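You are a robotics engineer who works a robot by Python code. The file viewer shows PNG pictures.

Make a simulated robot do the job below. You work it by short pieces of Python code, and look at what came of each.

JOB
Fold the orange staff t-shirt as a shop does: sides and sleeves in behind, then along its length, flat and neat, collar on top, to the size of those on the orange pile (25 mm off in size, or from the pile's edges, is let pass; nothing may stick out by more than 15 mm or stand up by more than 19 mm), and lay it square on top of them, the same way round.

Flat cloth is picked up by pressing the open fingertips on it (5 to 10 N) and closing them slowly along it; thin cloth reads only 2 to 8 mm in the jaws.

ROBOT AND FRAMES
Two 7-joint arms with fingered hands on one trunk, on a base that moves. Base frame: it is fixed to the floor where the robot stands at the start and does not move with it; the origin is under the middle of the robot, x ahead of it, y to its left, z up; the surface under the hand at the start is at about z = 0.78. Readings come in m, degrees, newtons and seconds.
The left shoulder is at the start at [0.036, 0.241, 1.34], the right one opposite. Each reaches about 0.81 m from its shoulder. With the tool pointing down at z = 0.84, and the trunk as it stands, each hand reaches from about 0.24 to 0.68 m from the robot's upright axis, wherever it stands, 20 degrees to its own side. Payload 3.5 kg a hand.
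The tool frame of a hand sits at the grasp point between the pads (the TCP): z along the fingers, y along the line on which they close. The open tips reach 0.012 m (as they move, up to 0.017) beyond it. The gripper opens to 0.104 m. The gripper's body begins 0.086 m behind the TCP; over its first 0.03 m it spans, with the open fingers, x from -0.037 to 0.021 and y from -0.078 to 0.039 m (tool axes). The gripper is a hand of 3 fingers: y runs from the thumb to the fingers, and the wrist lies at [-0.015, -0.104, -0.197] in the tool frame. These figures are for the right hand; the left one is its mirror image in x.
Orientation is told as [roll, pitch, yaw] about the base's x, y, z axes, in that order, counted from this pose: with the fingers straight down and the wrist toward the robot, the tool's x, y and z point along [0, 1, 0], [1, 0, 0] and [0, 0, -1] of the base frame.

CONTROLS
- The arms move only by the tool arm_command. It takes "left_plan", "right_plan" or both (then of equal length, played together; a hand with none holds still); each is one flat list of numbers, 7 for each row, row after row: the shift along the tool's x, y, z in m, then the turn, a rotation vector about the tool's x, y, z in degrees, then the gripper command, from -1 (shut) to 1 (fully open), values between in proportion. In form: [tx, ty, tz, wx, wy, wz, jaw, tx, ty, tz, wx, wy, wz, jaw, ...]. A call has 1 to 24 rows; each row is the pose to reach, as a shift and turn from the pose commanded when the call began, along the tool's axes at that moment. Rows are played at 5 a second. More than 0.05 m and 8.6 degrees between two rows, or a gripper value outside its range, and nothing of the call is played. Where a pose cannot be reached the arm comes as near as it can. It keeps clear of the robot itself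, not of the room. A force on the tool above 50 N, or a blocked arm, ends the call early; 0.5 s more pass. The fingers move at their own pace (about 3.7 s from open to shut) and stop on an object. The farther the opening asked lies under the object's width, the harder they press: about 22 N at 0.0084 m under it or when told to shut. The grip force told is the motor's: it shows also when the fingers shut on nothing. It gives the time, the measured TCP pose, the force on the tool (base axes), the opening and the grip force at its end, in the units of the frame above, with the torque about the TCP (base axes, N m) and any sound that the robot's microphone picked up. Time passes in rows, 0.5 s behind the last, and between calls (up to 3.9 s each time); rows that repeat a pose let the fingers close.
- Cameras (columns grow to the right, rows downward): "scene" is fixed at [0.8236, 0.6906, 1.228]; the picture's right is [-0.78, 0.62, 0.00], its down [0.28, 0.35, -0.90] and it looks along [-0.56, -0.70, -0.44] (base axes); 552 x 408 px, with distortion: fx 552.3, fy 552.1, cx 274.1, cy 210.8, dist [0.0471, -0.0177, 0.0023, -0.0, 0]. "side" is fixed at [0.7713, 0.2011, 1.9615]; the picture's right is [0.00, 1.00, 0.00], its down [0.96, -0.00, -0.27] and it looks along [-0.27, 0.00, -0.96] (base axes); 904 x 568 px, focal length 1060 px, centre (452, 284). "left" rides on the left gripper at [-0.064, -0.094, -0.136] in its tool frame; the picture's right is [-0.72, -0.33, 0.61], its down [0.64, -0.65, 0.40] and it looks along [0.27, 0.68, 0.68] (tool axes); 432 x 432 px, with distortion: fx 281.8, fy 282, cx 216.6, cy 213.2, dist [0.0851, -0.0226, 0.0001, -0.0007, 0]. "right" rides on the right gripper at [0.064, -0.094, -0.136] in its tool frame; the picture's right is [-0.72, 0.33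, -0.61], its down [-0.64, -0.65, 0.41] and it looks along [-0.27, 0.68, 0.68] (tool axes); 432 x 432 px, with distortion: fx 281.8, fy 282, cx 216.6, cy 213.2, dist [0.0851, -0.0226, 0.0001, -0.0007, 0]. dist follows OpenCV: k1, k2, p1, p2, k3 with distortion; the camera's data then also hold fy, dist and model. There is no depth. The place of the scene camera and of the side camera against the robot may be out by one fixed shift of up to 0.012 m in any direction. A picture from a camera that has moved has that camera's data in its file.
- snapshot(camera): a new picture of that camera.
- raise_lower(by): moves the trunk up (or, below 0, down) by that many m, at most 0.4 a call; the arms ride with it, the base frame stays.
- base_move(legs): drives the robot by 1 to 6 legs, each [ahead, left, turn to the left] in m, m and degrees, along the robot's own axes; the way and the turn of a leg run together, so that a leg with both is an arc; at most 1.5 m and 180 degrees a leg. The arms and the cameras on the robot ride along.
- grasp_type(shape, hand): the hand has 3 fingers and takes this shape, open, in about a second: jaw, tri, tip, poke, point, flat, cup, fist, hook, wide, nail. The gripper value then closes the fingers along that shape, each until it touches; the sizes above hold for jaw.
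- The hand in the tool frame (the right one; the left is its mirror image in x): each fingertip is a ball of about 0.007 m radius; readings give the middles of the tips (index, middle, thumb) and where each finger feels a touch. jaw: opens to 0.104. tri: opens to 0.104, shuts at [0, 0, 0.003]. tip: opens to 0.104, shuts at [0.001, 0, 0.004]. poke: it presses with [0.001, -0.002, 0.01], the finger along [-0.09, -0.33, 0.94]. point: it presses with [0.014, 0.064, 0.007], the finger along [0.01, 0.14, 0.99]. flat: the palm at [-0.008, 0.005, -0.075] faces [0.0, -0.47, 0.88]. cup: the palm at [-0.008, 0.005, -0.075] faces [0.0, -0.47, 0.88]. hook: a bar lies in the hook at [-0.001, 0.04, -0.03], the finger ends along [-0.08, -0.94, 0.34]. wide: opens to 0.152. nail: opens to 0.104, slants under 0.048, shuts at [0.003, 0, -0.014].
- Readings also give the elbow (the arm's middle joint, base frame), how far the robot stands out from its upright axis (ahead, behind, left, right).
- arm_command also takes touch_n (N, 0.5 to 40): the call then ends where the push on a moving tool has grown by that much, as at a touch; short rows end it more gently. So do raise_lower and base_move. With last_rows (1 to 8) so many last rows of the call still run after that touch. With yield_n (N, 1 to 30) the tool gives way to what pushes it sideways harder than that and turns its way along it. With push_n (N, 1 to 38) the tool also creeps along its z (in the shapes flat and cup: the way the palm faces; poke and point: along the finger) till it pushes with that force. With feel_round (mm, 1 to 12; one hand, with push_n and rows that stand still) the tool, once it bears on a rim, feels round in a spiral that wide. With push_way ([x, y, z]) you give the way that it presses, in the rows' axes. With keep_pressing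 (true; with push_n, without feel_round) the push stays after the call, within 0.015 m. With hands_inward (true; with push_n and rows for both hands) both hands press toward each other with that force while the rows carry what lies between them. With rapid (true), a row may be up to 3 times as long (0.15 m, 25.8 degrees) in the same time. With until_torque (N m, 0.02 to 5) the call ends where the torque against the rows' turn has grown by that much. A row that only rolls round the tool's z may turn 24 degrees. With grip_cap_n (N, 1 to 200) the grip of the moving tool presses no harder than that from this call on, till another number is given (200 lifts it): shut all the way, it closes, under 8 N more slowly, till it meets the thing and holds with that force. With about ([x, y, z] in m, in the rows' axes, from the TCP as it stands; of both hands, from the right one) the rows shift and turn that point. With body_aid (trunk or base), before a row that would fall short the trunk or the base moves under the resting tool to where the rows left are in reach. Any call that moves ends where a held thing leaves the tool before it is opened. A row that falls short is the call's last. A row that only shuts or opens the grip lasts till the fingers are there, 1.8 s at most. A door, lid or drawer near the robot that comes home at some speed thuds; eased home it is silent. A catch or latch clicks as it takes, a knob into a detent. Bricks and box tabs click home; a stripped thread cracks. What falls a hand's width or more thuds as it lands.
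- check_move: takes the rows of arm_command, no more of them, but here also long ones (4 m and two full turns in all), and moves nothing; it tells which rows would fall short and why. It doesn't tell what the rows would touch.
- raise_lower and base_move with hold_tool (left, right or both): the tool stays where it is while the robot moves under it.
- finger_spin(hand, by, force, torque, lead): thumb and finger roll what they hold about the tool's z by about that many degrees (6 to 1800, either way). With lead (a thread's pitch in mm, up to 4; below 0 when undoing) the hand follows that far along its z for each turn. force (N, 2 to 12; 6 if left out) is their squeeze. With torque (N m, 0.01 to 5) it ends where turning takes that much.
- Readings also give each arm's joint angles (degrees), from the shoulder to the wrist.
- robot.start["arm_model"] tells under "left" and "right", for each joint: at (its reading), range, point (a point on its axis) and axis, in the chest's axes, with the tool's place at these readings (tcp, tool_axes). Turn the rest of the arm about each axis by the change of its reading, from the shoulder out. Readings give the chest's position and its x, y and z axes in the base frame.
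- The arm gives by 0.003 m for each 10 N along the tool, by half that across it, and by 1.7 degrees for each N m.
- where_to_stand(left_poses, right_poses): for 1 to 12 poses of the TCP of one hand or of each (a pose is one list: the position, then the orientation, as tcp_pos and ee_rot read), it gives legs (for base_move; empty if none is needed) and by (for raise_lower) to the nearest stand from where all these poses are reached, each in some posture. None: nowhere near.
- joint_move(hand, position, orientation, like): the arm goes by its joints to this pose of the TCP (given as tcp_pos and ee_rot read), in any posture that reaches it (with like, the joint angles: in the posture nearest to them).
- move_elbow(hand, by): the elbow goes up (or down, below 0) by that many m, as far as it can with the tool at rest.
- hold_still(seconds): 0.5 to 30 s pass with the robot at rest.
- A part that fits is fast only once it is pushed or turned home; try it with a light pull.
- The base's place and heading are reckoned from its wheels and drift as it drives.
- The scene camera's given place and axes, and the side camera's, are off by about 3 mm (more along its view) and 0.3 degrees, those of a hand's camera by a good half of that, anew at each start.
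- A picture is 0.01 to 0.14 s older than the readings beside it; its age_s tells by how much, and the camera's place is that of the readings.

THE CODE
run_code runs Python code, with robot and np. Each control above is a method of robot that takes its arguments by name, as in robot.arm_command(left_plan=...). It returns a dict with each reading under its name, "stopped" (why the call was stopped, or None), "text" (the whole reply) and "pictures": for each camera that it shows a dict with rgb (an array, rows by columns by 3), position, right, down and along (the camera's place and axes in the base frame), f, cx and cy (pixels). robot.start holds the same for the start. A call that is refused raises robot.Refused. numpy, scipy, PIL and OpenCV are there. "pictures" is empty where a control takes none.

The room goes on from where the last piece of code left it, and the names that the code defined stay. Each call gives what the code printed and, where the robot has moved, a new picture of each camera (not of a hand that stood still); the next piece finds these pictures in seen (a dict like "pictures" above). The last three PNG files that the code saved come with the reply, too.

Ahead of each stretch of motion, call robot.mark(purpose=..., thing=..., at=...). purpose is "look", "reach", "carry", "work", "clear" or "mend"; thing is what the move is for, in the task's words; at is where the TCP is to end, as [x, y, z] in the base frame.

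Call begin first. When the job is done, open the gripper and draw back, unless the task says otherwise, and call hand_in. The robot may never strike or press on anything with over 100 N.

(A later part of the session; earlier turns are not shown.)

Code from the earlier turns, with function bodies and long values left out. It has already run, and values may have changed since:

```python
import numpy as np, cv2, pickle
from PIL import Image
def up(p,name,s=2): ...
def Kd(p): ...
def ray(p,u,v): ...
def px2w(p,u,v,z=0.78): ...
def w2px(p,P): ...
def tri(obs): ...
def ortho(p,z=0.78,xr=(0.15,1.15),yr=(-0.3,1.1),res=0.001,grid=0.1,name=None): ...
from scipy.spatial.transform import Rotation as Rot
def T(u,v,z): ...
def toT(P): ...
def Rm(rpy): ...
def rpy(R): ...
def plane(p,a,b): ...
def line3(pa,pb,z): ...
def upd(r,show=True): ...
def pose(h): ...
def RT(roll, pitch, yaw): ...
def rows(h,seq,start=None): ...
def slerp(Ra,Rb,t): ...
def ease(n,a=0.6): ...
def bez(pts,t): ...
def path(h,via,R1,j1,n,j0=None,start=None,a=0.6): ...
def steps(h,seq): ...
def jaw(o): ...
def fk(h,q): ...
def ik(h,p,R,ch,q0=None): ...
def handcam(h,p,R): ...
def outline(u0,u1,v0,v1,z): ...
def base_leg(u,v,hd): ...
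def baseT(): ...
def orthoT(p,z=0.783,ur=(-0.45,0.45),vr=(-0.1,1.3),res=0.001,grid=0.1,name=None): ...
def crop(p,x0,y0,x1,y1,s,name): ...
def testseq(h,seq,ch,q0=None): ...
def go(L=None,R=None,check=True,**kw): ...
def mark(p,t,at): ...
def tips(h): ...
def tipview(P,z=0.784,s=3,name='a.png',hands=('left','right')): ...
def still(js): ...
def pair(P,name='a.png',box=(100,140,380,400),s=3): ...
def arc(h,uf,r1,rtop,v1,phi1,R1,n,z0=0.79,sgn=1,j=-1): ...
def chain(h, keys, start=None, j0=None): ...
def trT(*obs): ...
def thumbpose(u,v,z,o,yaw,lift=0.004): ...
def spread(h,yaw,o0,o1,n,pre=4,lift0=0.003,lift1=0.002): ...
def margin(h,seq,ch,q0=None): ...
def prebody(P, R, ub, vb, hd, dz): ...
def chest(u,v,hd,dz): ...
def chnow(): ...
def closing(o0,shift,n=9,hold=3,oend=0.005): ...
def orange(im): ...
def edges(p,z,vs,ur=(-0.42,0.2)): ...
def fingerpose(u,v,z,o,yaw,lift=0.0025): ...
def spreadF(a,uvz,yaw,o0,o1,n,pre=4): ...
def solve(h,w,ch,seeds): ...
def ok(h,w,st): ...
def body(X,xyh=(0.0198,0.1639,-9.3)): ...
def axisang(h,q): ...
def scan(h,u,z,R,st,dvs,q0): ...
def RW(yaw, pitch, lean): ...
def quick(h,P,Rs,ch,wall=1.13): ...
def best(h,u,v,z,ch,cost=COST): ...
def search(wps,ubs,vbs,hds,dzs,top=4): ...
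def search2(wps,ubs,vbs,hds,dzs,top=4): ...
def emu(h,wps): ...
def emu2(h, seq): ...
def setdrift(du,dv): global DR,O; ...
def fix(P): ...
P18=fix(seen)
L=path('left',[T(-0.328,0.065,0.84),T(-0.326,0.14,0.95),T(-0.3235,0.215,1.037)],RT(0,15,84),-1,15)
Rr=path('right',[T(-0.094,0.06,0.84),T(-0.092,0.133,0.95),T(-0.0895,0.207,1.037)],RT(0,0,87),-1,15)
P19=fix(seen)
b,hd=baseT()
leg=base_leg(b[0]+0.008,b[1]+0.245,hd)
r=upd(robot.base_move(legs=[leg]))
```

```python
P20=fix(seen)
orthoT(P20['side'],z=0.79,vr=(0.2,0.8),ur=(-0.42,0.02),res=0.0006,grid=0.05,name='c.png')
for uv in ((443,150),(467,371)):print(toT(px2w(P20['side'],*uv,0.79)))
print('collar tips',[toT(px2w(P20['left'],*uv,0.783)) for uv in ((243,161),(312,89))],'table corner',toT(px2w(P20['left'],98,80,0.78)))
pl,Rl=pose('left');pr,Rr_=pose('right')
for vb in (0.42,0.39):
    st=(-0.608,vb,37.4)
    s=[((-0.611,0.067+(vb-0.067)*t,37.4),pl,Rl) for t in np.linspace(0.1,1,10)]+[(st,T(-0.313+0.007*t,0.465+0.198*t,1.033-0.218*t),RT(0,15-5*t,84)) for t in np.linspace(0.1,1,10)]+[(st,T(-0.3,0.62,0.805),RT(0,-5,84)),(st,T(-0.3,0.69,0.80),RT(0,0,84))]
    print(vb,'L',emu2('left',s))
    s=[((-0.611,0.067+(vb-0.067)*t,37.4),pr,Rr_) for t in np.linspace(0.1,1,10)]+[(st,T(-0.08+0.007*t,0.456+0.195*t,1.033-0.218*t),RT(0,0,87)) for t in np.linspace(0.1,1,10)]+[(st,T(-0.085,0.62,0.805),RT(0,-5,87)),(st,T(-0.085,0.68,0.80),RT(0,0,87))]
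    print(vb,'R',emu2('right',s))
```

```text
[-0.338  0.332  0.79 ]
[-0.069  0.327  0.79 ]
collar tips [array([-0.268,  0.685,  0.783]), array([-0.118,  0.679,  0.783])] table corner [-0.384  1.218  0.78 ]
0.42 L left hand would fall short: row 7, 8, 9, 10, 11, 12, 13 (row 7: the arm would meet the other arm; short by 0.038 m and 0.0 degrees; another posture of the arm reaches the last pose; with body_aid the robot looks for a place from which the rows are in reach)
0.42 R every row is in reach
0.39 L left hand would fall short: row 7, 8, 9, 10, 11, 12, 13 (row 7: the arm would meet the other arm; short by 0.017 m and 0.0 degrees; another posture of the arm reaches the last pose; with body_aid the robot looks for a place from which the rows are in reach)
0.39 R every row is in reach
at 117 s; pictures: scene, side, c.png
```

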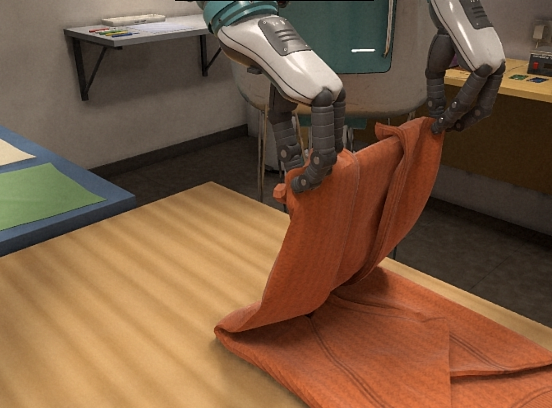

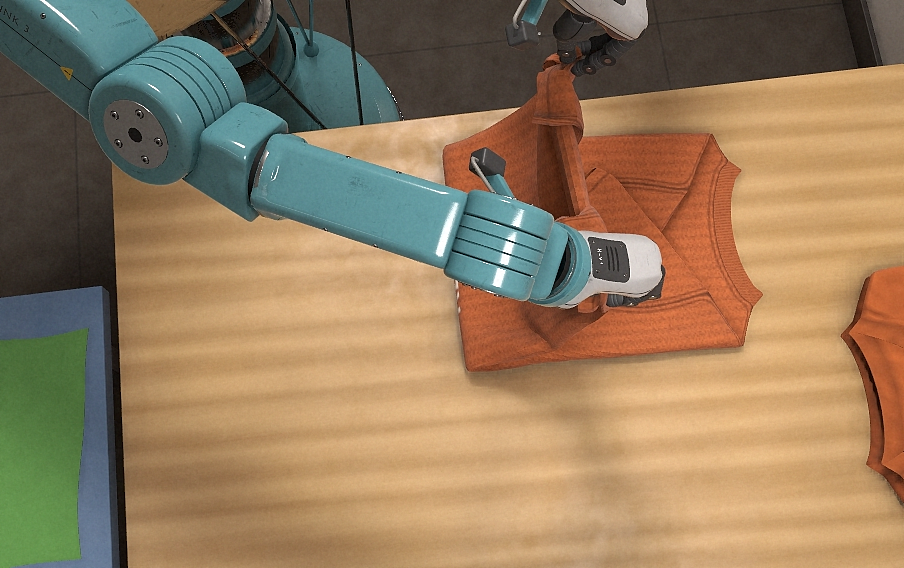

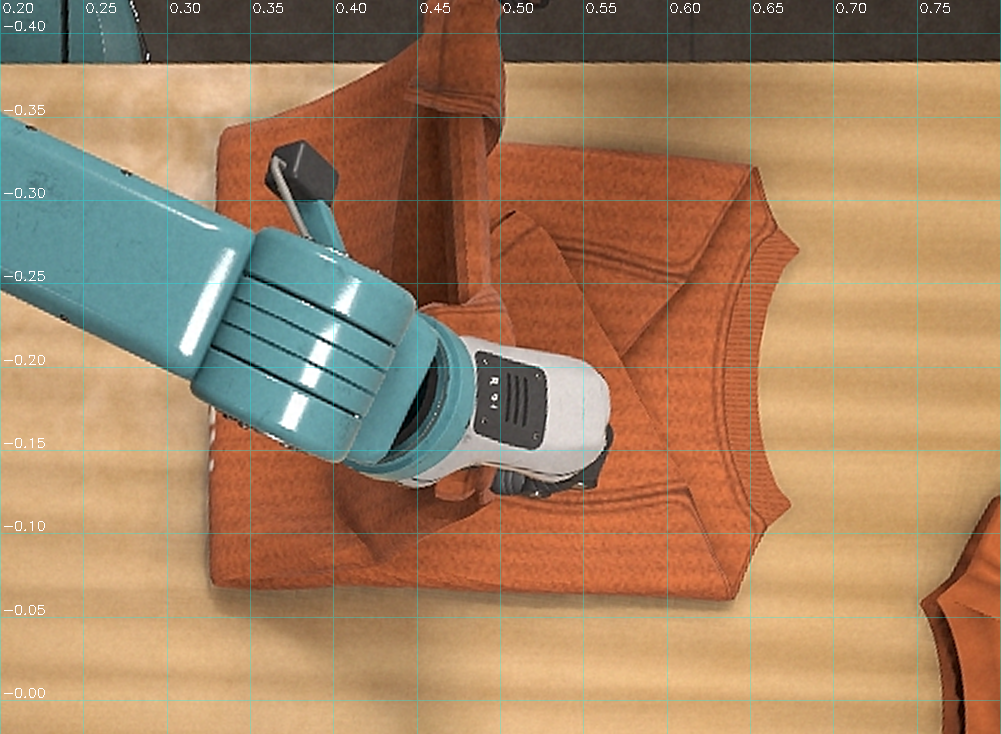

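```python
def conv(seq):
    b,hd=baseT();out=[];c0,C0=chnow()
    for st,P,R in seq:
        if st is None: out.append((P,R,0))
        elif len(st)==3:
            D=Rot.from_euler('z',hd-st[2],degrees=True).as_matrix();out.append((T(*b,0)+D@(P-T(st[0],st[1],0)),D@R,0))
        else:
            c,C=chest(*st);out.append((c0+C0@C.T@(P-c),C0@C.T@R,0))
    return out
def emuB(sl,sr):
    t=robot.check_move(left_plan=rows('left',conv(sl)),right_plan=rows('right',conv(sr)))['text']
    return ' | '.join(x[:200] for x in t.split('\n') if 'fingertips' not in x)
for vb in (0.42,0.39):
    st=(-0.608,vb,37.4)
    sl=[((-0.611,0.067+(vb-0.067)*t,37.4),pl,Rl) for t in np.linspace(0.1,1,10)]+[(st,T(-0.313+0.007*t,0.465+0.198*t,1.033-0.218*t),RT(0,15-5*t,84)) for t in np.linspace(0.1,1,10)]+[(st,T(-0.29,0.62,0.805),RT(0,-5,84)),(st,T(-0.29,0.69,0.80),RT(0,0,84))]
    sr=[((-0.611,0.067+(vb-0.067)*t,37.4),pr,Rr_) for t in np.linspace(0.1,1,10)]+[(st,T(-0.08+0.007*t,0.456+0.195*t,1.033-0.218*t),RT(0,0,87)) for t in np.linspace(0.1,1,10)]+[(st,T(-0.085,0.62,0.805),RT(0,-5,87)),(st,T(-0.085,0.68,0.80),RT(0,0,87))]
    print(vb,emuB(sl,sr))
```

```text
0.42 every row is in reach
0.39 every row is in reach
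at 117 s; pictures: scene, side
```

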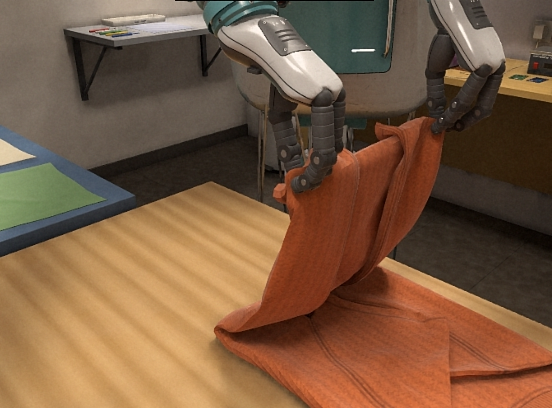

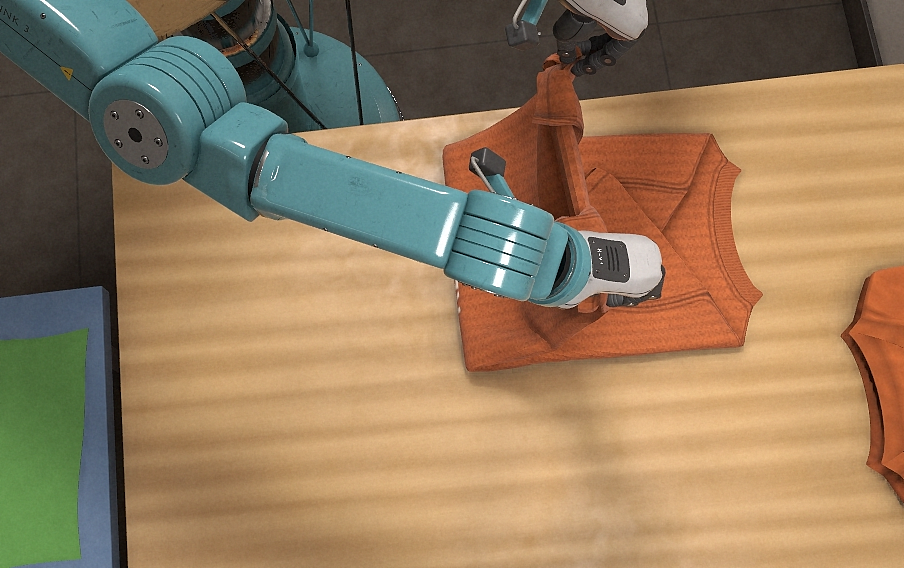

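```python
b,hd=baseT();leg=base_leg(-0.608,0.39,hd);leg[2]=0.0
mark('work','fold the orange t-shirt along its length',T(-0.306,0.643,0.815))
r=upd(robot.base_move(legs=[leg],hold_tool='both'));print(baseT(),r['left_joint angles'],r['right_joint angles'])
if r['stopped'] is None:
    L=path('left',[T(-0.309,0.56,0.95),T(-0.3065,0.627,0.84)],RT(0,10,84),-1,14)
    Rr=path('right',[T(-0.077,0.55,0.95),T(-0.0745,0.616,0.84)],RT(0,0,87),-1,14)
    print(steps('left',L),steps('right',Rr))
    r=go(L,Rr)
```

```text
t 124.6 stopped None
  left T [-0.314  0.469  1.033] rot [0.4, 14.9, 91.3] F [0.0, 0.9, -0.8] open 0.0 gf 21.9
  right T [-0.081  0.46   1.032] rot [0.1, 0.0, 93.7] F [-0.9, 0.3, -0.4] open 0.0053 gf 21.9
(array([-0.607,  0.395]), np.float64(37.8)) [87.6, -18.5, -91.5, 95.6, 76.5, -112.2, 159.2] [32.2, 48.4, -15.3, 110.7, 71.5, -82.8, -17.9]
(np.float64(0.024), np.float64(0.5)) (np.float64(0.024), np.float64(0.0))
t 128.3 stopped None
  left T [-0.306  0.627  0.84 ] rot [0.2, 10.0, 91.1] F [0.0, -0.5, -0.4] open 0.0 gf 22.2
  right T [-0.075  0.616  0.84 ] rot [0.1, 0.0, 93.8] F [-1.0, -0.2, 0.3] open 0.0053 gf 21.9
at 128 s; pictures: scene, right, left, side
```

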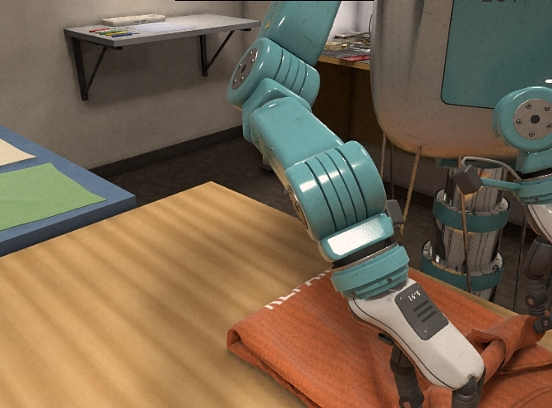

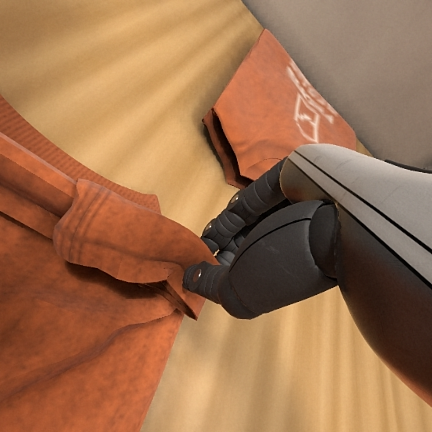

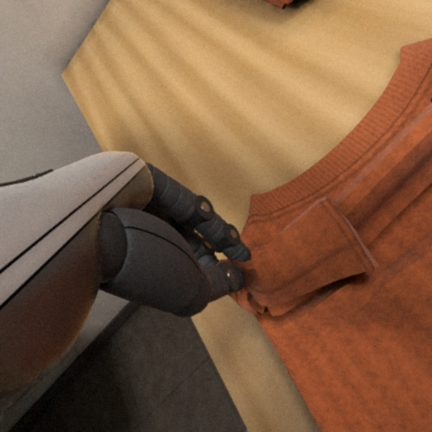

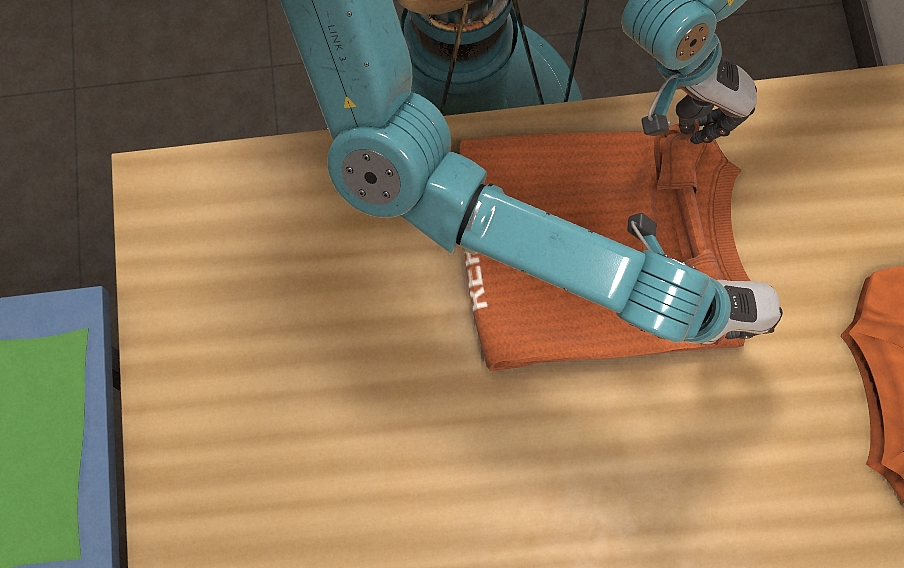

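```python
P21=fix(seen)
orthoT(P21['side'],z=0.795,vr=(0.25,0.8),ur=(-0.42,0.0),res=0.0005,grid=0.05,name='c.png')
crop(P21['scene'],200,230,552,408,4,'b.png')
for uv in ((460,141),(464,250),(474,312),(486,366)):print(toT(px2w(P21['side'],*uv,0.79)))
print('collar tips L',[toT(px2w(P21['left'],*uv,0.783)) for uv in ((251,195),(402,47))],'R',toT(px2w(P21['right'],157,194,0.783)),'corner',toT(px2w(P21['left'],62,75,0.78)))
print('pile tips R',toT(px2w(P21['right'],203,120,0.803)),toT(px2w(P21['right'],203,131,0.783)))
pair(P21,box=(130,150,410,400))
```

```text
[-0.347  0.354  0.79 ]
[-0.211  0.342  0.79 ]
[-0.136  0.344  0.79 ]
[-0.072  0.349  0.79 ]
collar tips L [array([-0.27 ,  0.69 ,  0.783]), array([-0.12 ,  0.685,  0.783])] R [-0.117  0.686  0.783] corner [-0.381  1.215  0.78 ]
pile tips R [-0.123  0.787  0.803] [-0.113  0.802  0.783]
at 128 s; pictures: c.png, b.png, a.png
```

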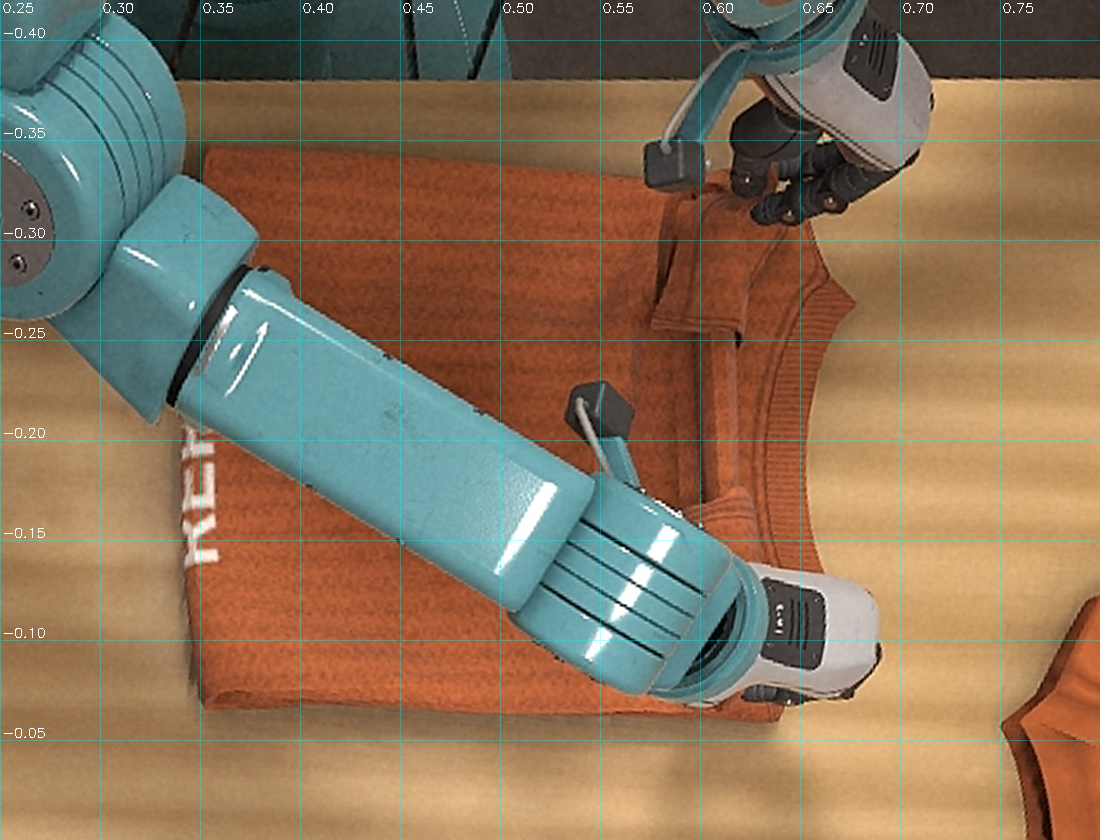

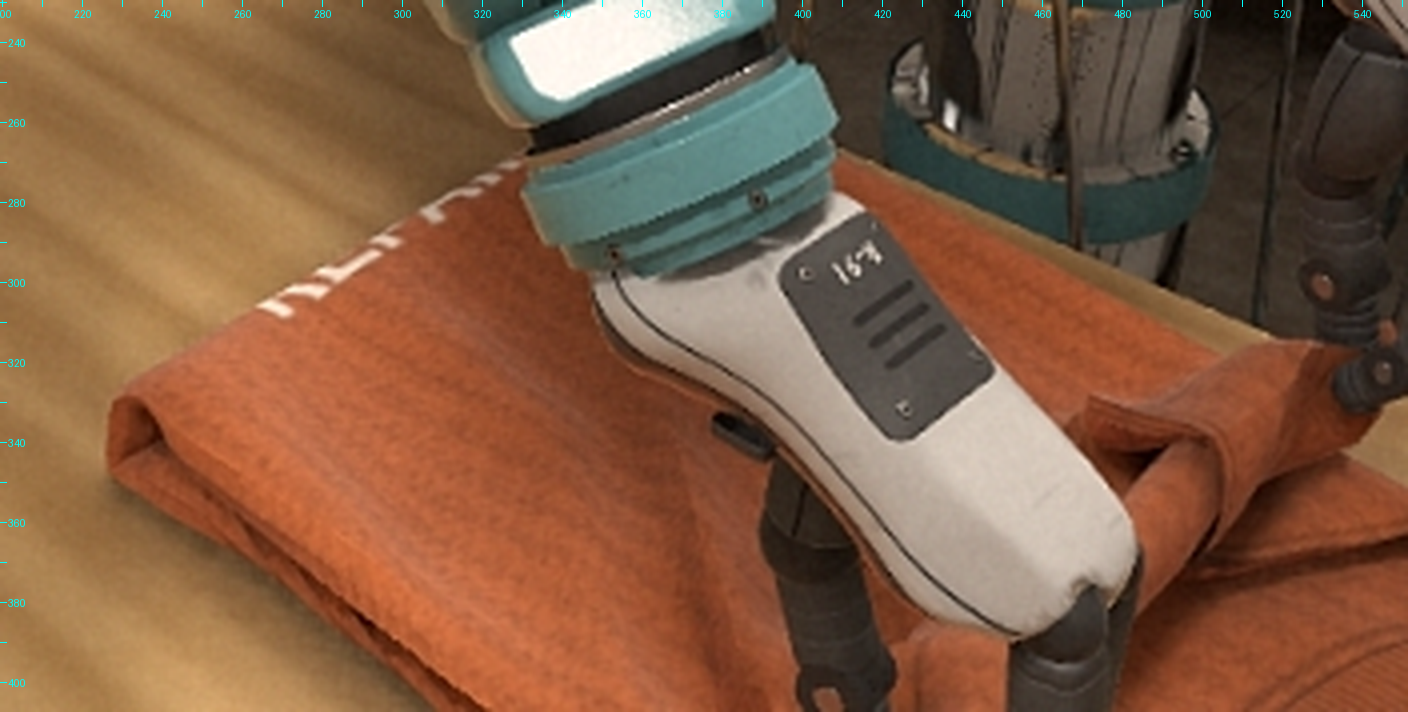

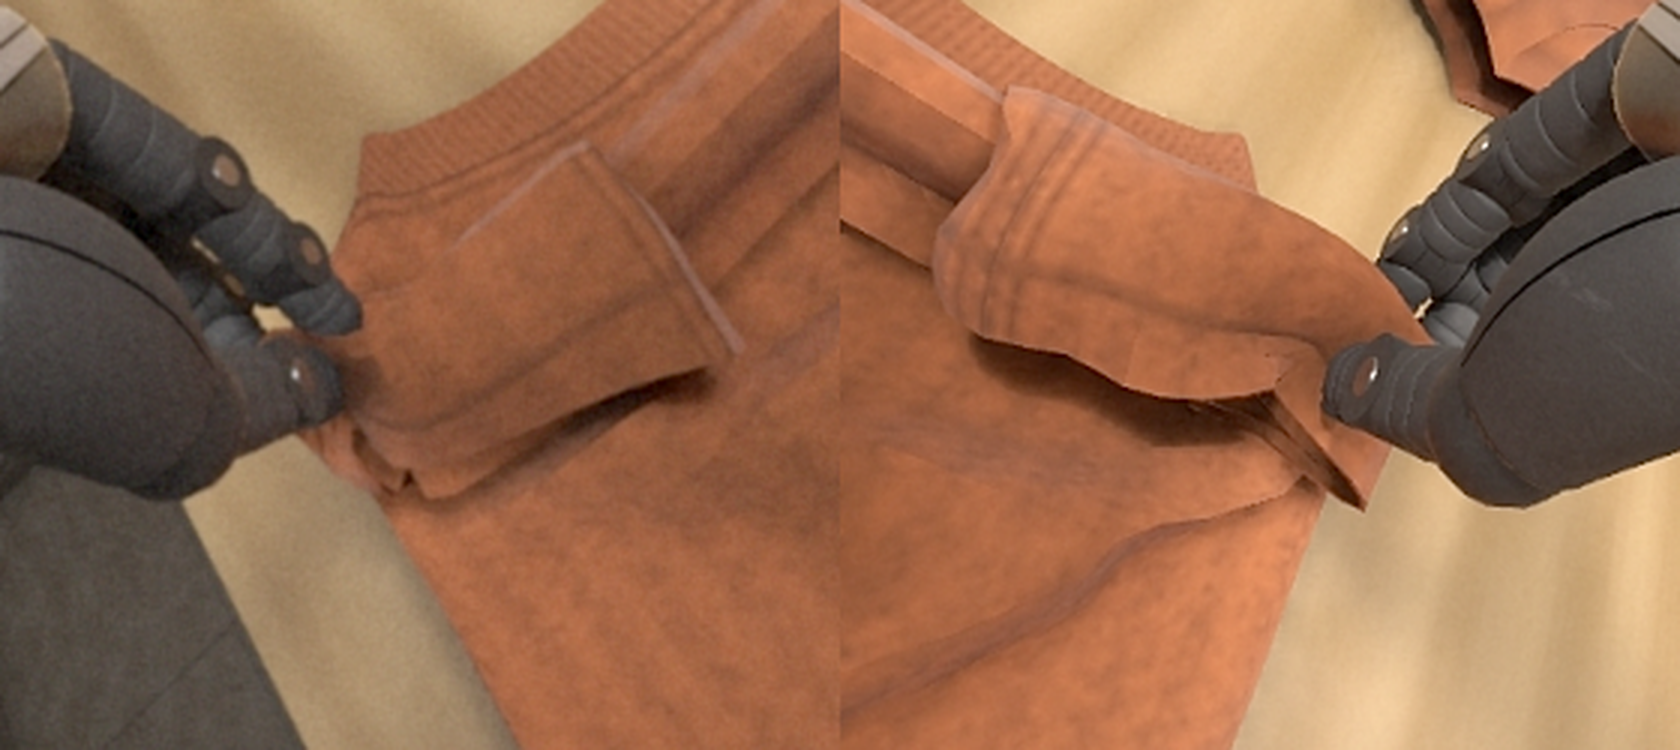

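```python
b,hd=baseT();print(b,hd)
for v1,z1,pit in ((0.46,1.075,18),(0.475,1.07,18),(0.49,1.06,18)):
    L=path('left',[T(-0.309,0.57,0.95),T(-0.313,v1,z1)],RT(0,pit,84),-1,12)
    Rr=path('right',[T(-0.077,0.56,0.95),T(-0.080,v1-0.009,z1)],RT(0,0,87),-1,12)
    sl=[(None,p,R) for p,R,j in L]+[(None,T(-0.313,v1,1.03),RT(0,pit,84))]+[(None,T(-0.313+0.005*t,v1+(0.59-v1)*t,1.03-0.2*t),RT(0,pit-(pit-8)*t,84)) for t in np.linspace(0.2,1,6)]
    sr=[(None,p,R) for p,R,j in Rr]+[(None,T(-0.08,v1-0.009,1.03),RT(0,0,87))]+[(None,T(-0.08+0.005*t,v1-0.009+(0.59-v1)*t,1.03-0.2*t),RT(0,0,87)) for t in np.linspace(0.2,1,6)]
    print(v1,z1,emuB(sl,sr))
# pile from two sides
Image.fromarray(np.hstack([orthoT(P20['right'],z=0.811,ur=(-0.2,0.22),vr=(0.7,1.2),res=0.0006,grid=0.05),orthoT(P21['right'],z=0.811,ur=(-0.2,0.22),vr=(0.7,1.2),res=0.0006,grid=0.05)])).save('a.png')
```

```text
[-0.607  0.395] 37.8
0.46 1.075 every row is in reach
0.475 1.07 every row is in reach
0.49 1.06 every row is in reach
at 128 s; pictures: scene, side, a.png
```

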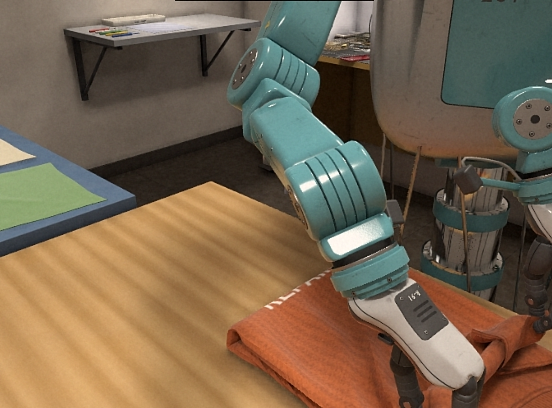

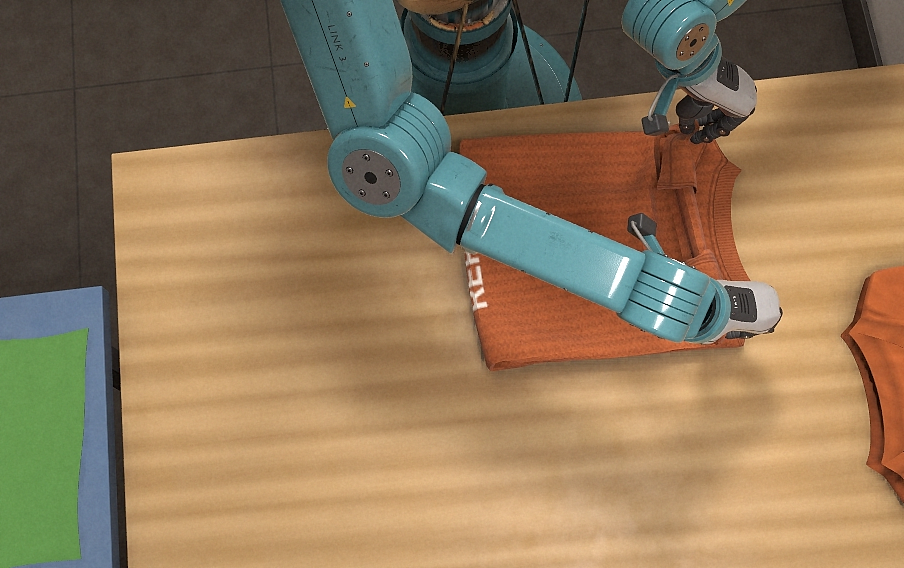

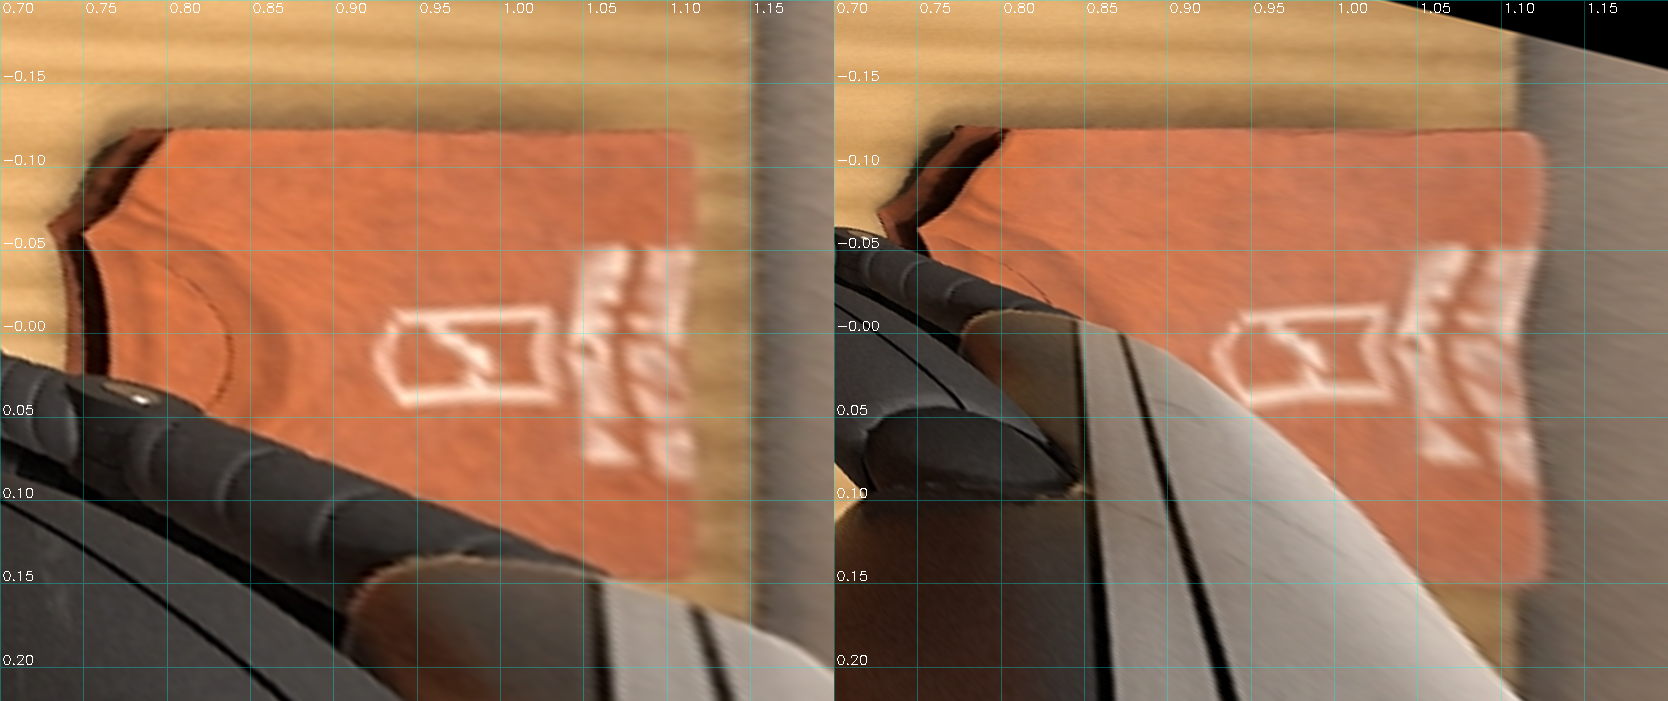

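```python
setdrift(-0.0065,-0.0055)
L=path('left',[T(-0.309,0.555,0.96),T(-0.313,0.452,1.075)],RT(0,18,84),-1,12)
Rr=path('right',[T(-0.077,0.545,0.96),T(-0.0805,0.442,1.075)],RT(0,0,87),-1,12)
print(steps('left',L),steps('right',Rr))
mark('mend','length fold of the orange t-shirt, 20 mm too short',T(-0.307,0.577,0.84))
r=go(L,Rr)
b,hd=baseT();leg=base_leg(b[0]-0.005,b[1]-0.155,hd);leg[2]=0.0
r=upd(robot.base_move(legs=[leg]));print(baseT())
pl,Rl=pose('left');pr,Rr_=pose('right')
r=go(path('left',[pl+[0,0,-0.045]],Rl,-1,4),path('right',[pr+[0,0,-0.045]],Rr_,-1,4))
```

```text
(np.float64(0.032), np.float64(0.9)) (np.float64(0.032), np.float64(0.0))
t 131.2 stopped None
  left T [-0.314  0.452  1.075] rot [0.2, 18.0, 90.9] F [-0.4, 1.0, -1.2] open 0.0 gf 22.2
  right T [-0.079  0.442  1.074] rot [0.0, -0.1, 94.1] F [-1.1, -0.4, -0.7] open 0.0053 gf 21.7
t 133.1 stopped None
  left T [-0.32   0.298  1.075] rot [-0.2, 17.9, 90.8] F [0.3, 0.9, -0.4] open 0.0 gf 22.3
  right T [-0.086  0.288  1.075] rot [0.0, -0.1, 94.2] F [-0.5, -0.2, -0.3] open 0.0053 gf 22.0
(array([-0.613,  0.231]), np.float64(37.6))
t 134.8 stopped None
  left T [-0.319  0.298  1.03 ] rot [-0.2, 17.9, 90.8] F [0.5, 0.5, 0.0] open 0.0 gf 22.1
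  right T [-0.086  0.289  1.029] rot [0.0, -0.1, 94.2] F [-0.7, 0.2, -0.4] open 0.0053 gf 22.0
at 135 s; pictures: scene, right, left, side
```

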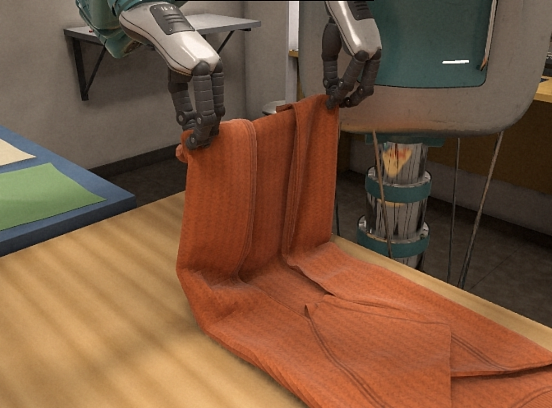

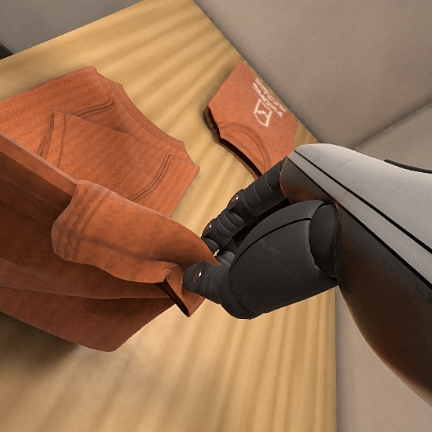

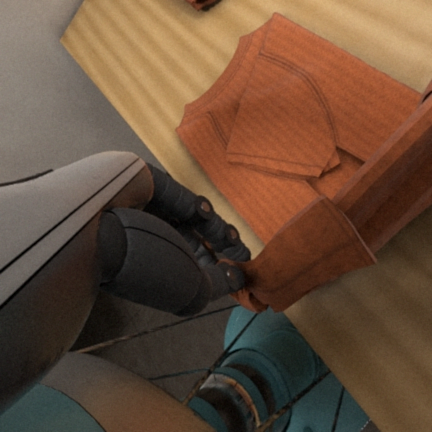

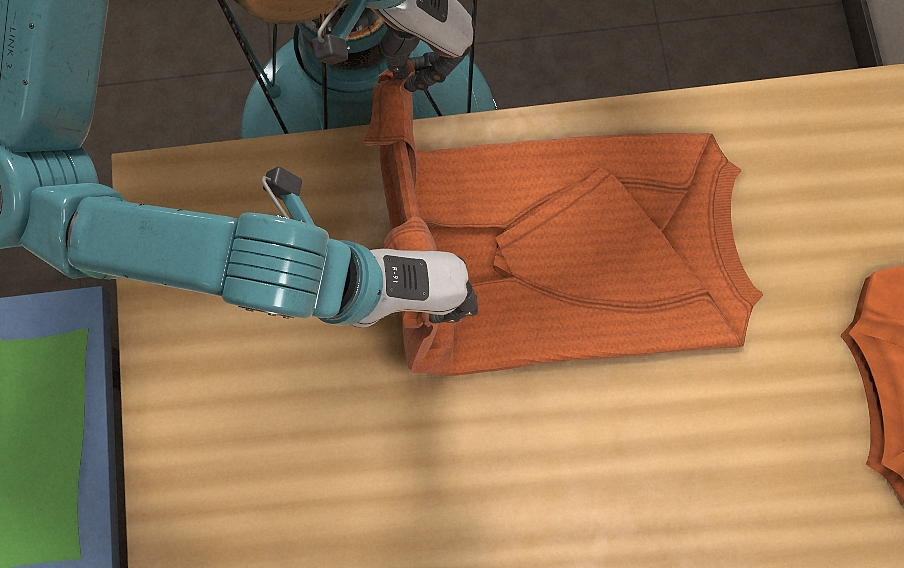

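```python
mark('work','fold the orange t-shirt along its length',T(-0.307,0.574,0.84))
b,hd=baseT();leg=base_leg(b[0]+0.005,b[1]+0.135,hd);leg[2]=0.0
r=upd(robot.base_move(legs=[leg]));print(baseT())
L=path('left',[T(-0.311,0.512,0.95),T(-0.308,0.575,0.84)],RT(0,10,84),-1,13)
Rr=path('right',[T(-0.078,0.502,0.95),T(-0.076,0.564,0.84)],RT(0,0,87),-1,13)
r=go(L,Rr)
```

```text
t 137.4 stopped None
  left T [-0.315  0.433  1.03 ] rot [-0.2, 17.9, 90.8] F [0.0, 0.8, -0.2] open 0.0 gf 21.9
  right T [-0.081  0.424  1.03 ] rot [0.0, -0.1, 94.2] F [-0.4, 0.1, -0.8] open 0.0053 gf 21.8
(array([-0.607,  0.369]), np.float64(37.6))
t 141.0 stopped None
  left T [-0.308  0.576  0.84 ] rot [-0.3, 10.0, 90.7] F [0.4, -0.2, 0.0] open 0.0 gf 21.8
  right T [-0.076  0.564  0.84 ] rot [0.0, 0.0, 93.9] F [-0.7, -0.4, 0.3] open 0.0053 gf 22.3
at 141 s; pictures: scene, right, left, side
```

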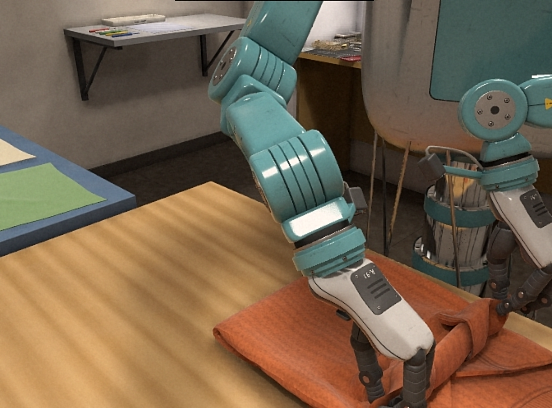

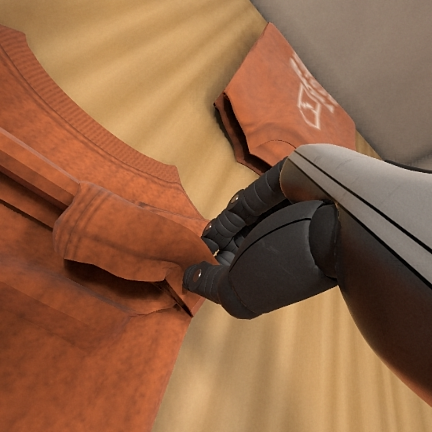

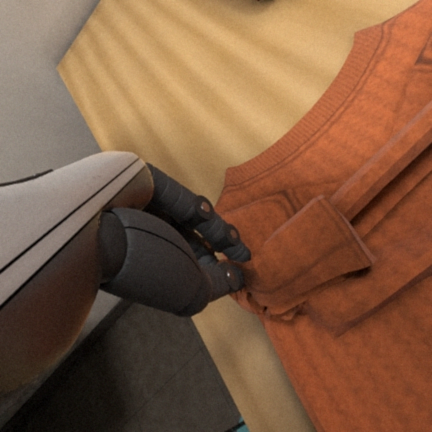

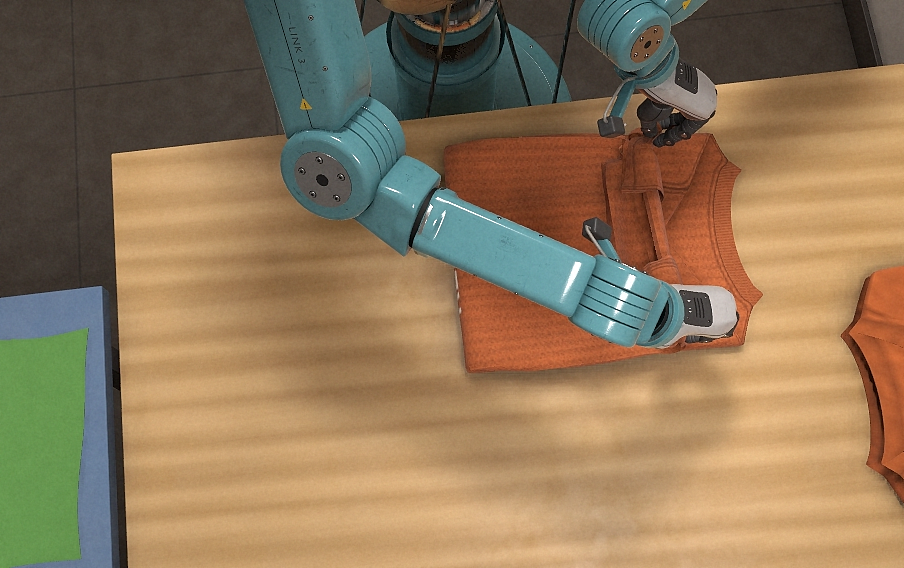

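```python
P22=fix(seen)
orthoT(P22['side'],z=0.795,vr=(0.25,0.8),ur=(-0.42,0.0),res=0.0005,grid=0.05,name='c.png')
crop(P22['scene'],200,230,552,408,4,'b.png')
for uv in ((445,147),(455,275),(460,312),(467,371)):print(toT(px2w(P22['side'],*uv,0.79)))
print('collar tips L',[toT(px2w(P22['left'],*uv,0.783)) for uv in ((227,167),(355,33))],'R',toT(px2w(P22['right'],176,166,0.783)))
pair(P22,box=(130,150,410,400))
```

```text
[-0.341  0.335  0.79 ]
[-0.182  0.328  0.79 ]
[-0.138  0.328  0.79 ]
[-0.069  0.327  0.79 ]
collar tips L [array([-0.269,  0.683,  0.783]), array([-0.121,  0.677,  0.783])] R [-0.119  0.677  0.783]
at 141 s; pictures: c.png, b.png, a.png
```

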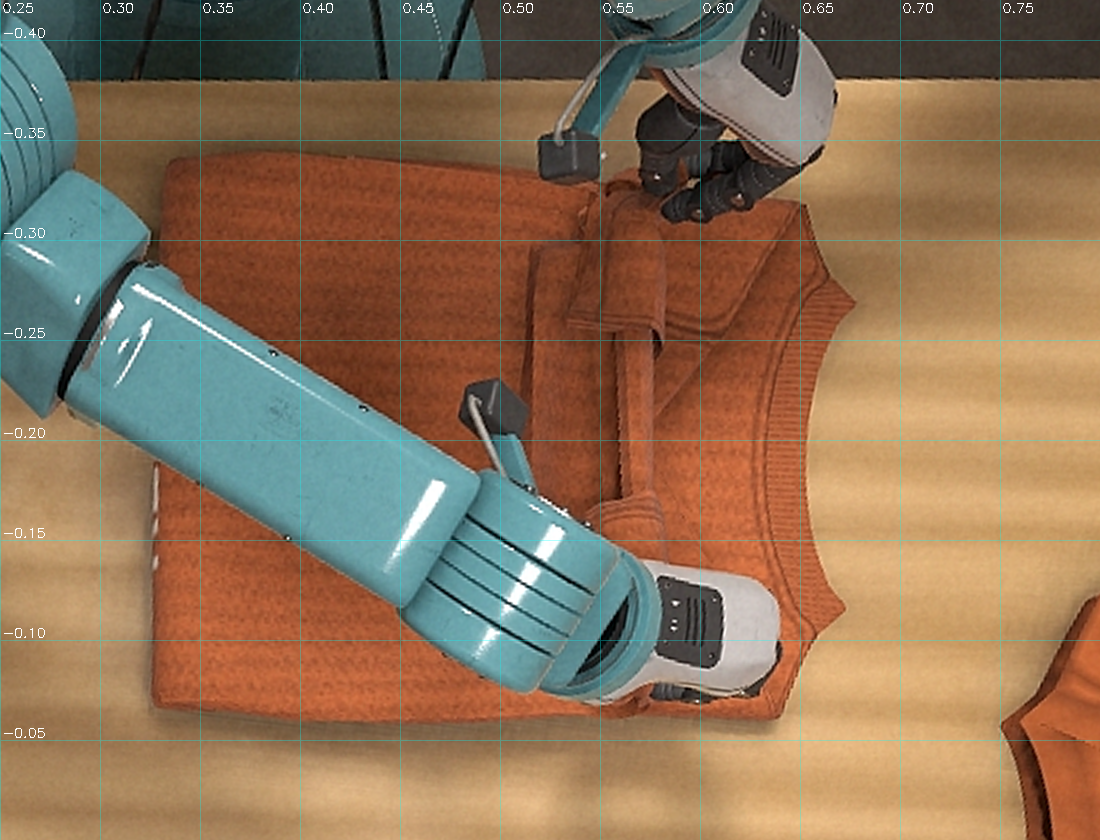

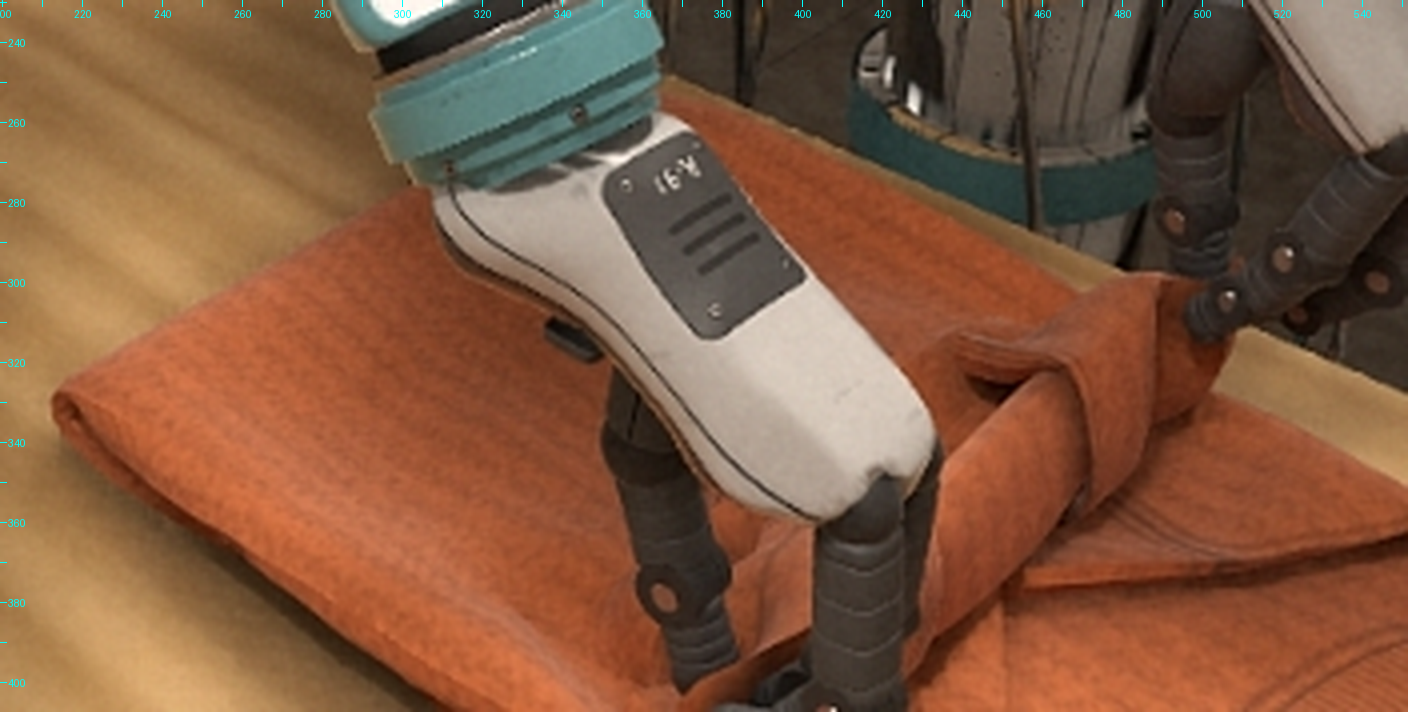

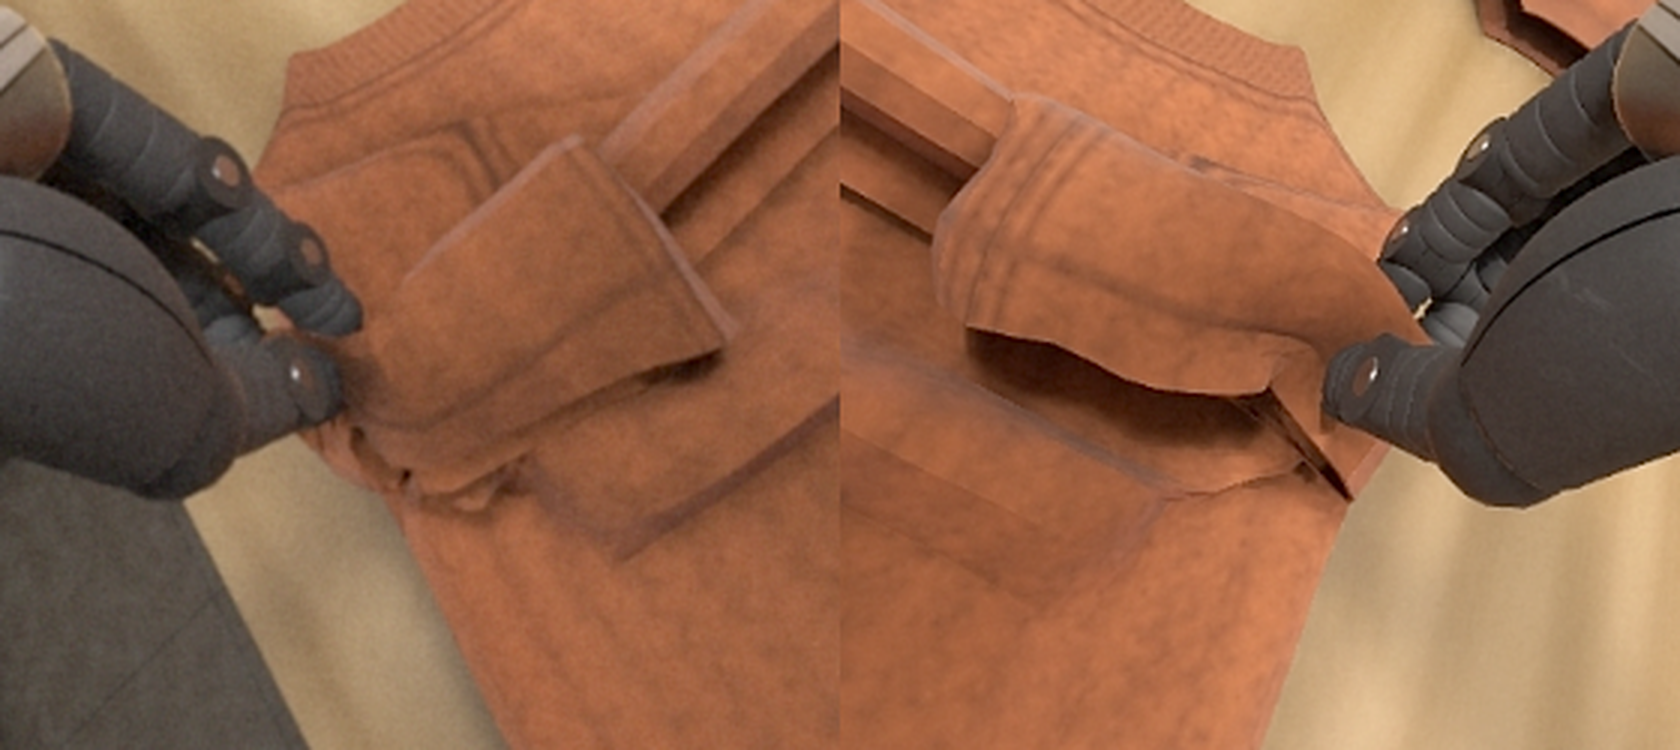

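```python
L=chain('left',[(T(-0.3075,0.592,0.83),RT(0,10,84),-1,2),(T(-0.307,0.604,0.816),RT(0,10,84),-1,2)]);Rr=chain('right',[(T(-0.0755,0.58,0.83),RT(0,4,87),-1,2),(T(-0.075,0.592,0.816),RT(0,8,87),-1,2)])
J3=jaw(0.028)
L+=chain('left',[(T(-0.307,0.612,0.82),RT(0,8,84),J3,5),(T(-0.305,0.63,0.845),RT(0,4,84),J3,3),(T(-0.30,0.605,0.87),RT(0,0,84),jaw(0.02),2),(T(-0.295,0.56,0.865),RT(0,-5,84),jaw(0.016),3)],start=L[-1][:2],j0=-0.85)
Rr+=chain('right',[(T(-0.075,0.60,0.82),RT(0,6,87),J3,5),(T(-0.077,0.618,0.845),RT(0,3,87),J3,3),(T(-0.082,0.595,0.87),RT(0,0,87),jaw(0.02),2),(T(-0.09,0.55,0.865),RT(0,-5,87),jaw(0.016),3)],start=Rr[-1][:2],j0=-0.85)
t=robot.check_move(left_plan=rows('left',L),right_plan=rows('right',Rr))['text'];print(t)
if t.startswith('every'):
    mark('work','lay the hem down at the shoulders',L[3][0]);r=go(L[:4],Rr[:4],check=False)
    mark('clear','hem of the orange t-shirt',L[-1][0]);r=go(L[4:],Rr[4:],check=False)
```

```text
every row is in reach
left fingertips at the last pose, as now bent (base frame): [[0.299, 0.42, 0.861], [0.278, 0.423, 0.862], [0.288, 0.411, 0.863]]
right fingertips at the last pose, as now bent (base frame): [[0.487, 0.441, 0.862], [0.503, 0.44, 0.863], [0.491, 0.423, 0.863]]
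t 147.5 stopped None
  left T [-0.307  0.603  0.817] rot [0.2, 10.0, 91.2] F [0.4, 0.2, 0.4] open 0.0 gf 22.7
  right T [-0.075  0.592  0.817] rot [0.0, 7.8, 93.9] F [0.2, -0.8, -0.1] open 0.0053 gf 21.6
t 150.8 stopped None
  left T [-0.294  0.561  0.865] rot [0.3, -5.1, 91.0] F [-0.8, -0.4, 0.3] open 0.0161 gf 0.0
  right T [-0.089  0.551  0.865] rot [0.2, -4.8, 94.2] F [-0.2, 0.3, -0.3] open 0.0152 gf 0.1
at 151 s; pictures: scene, right, left, side
```

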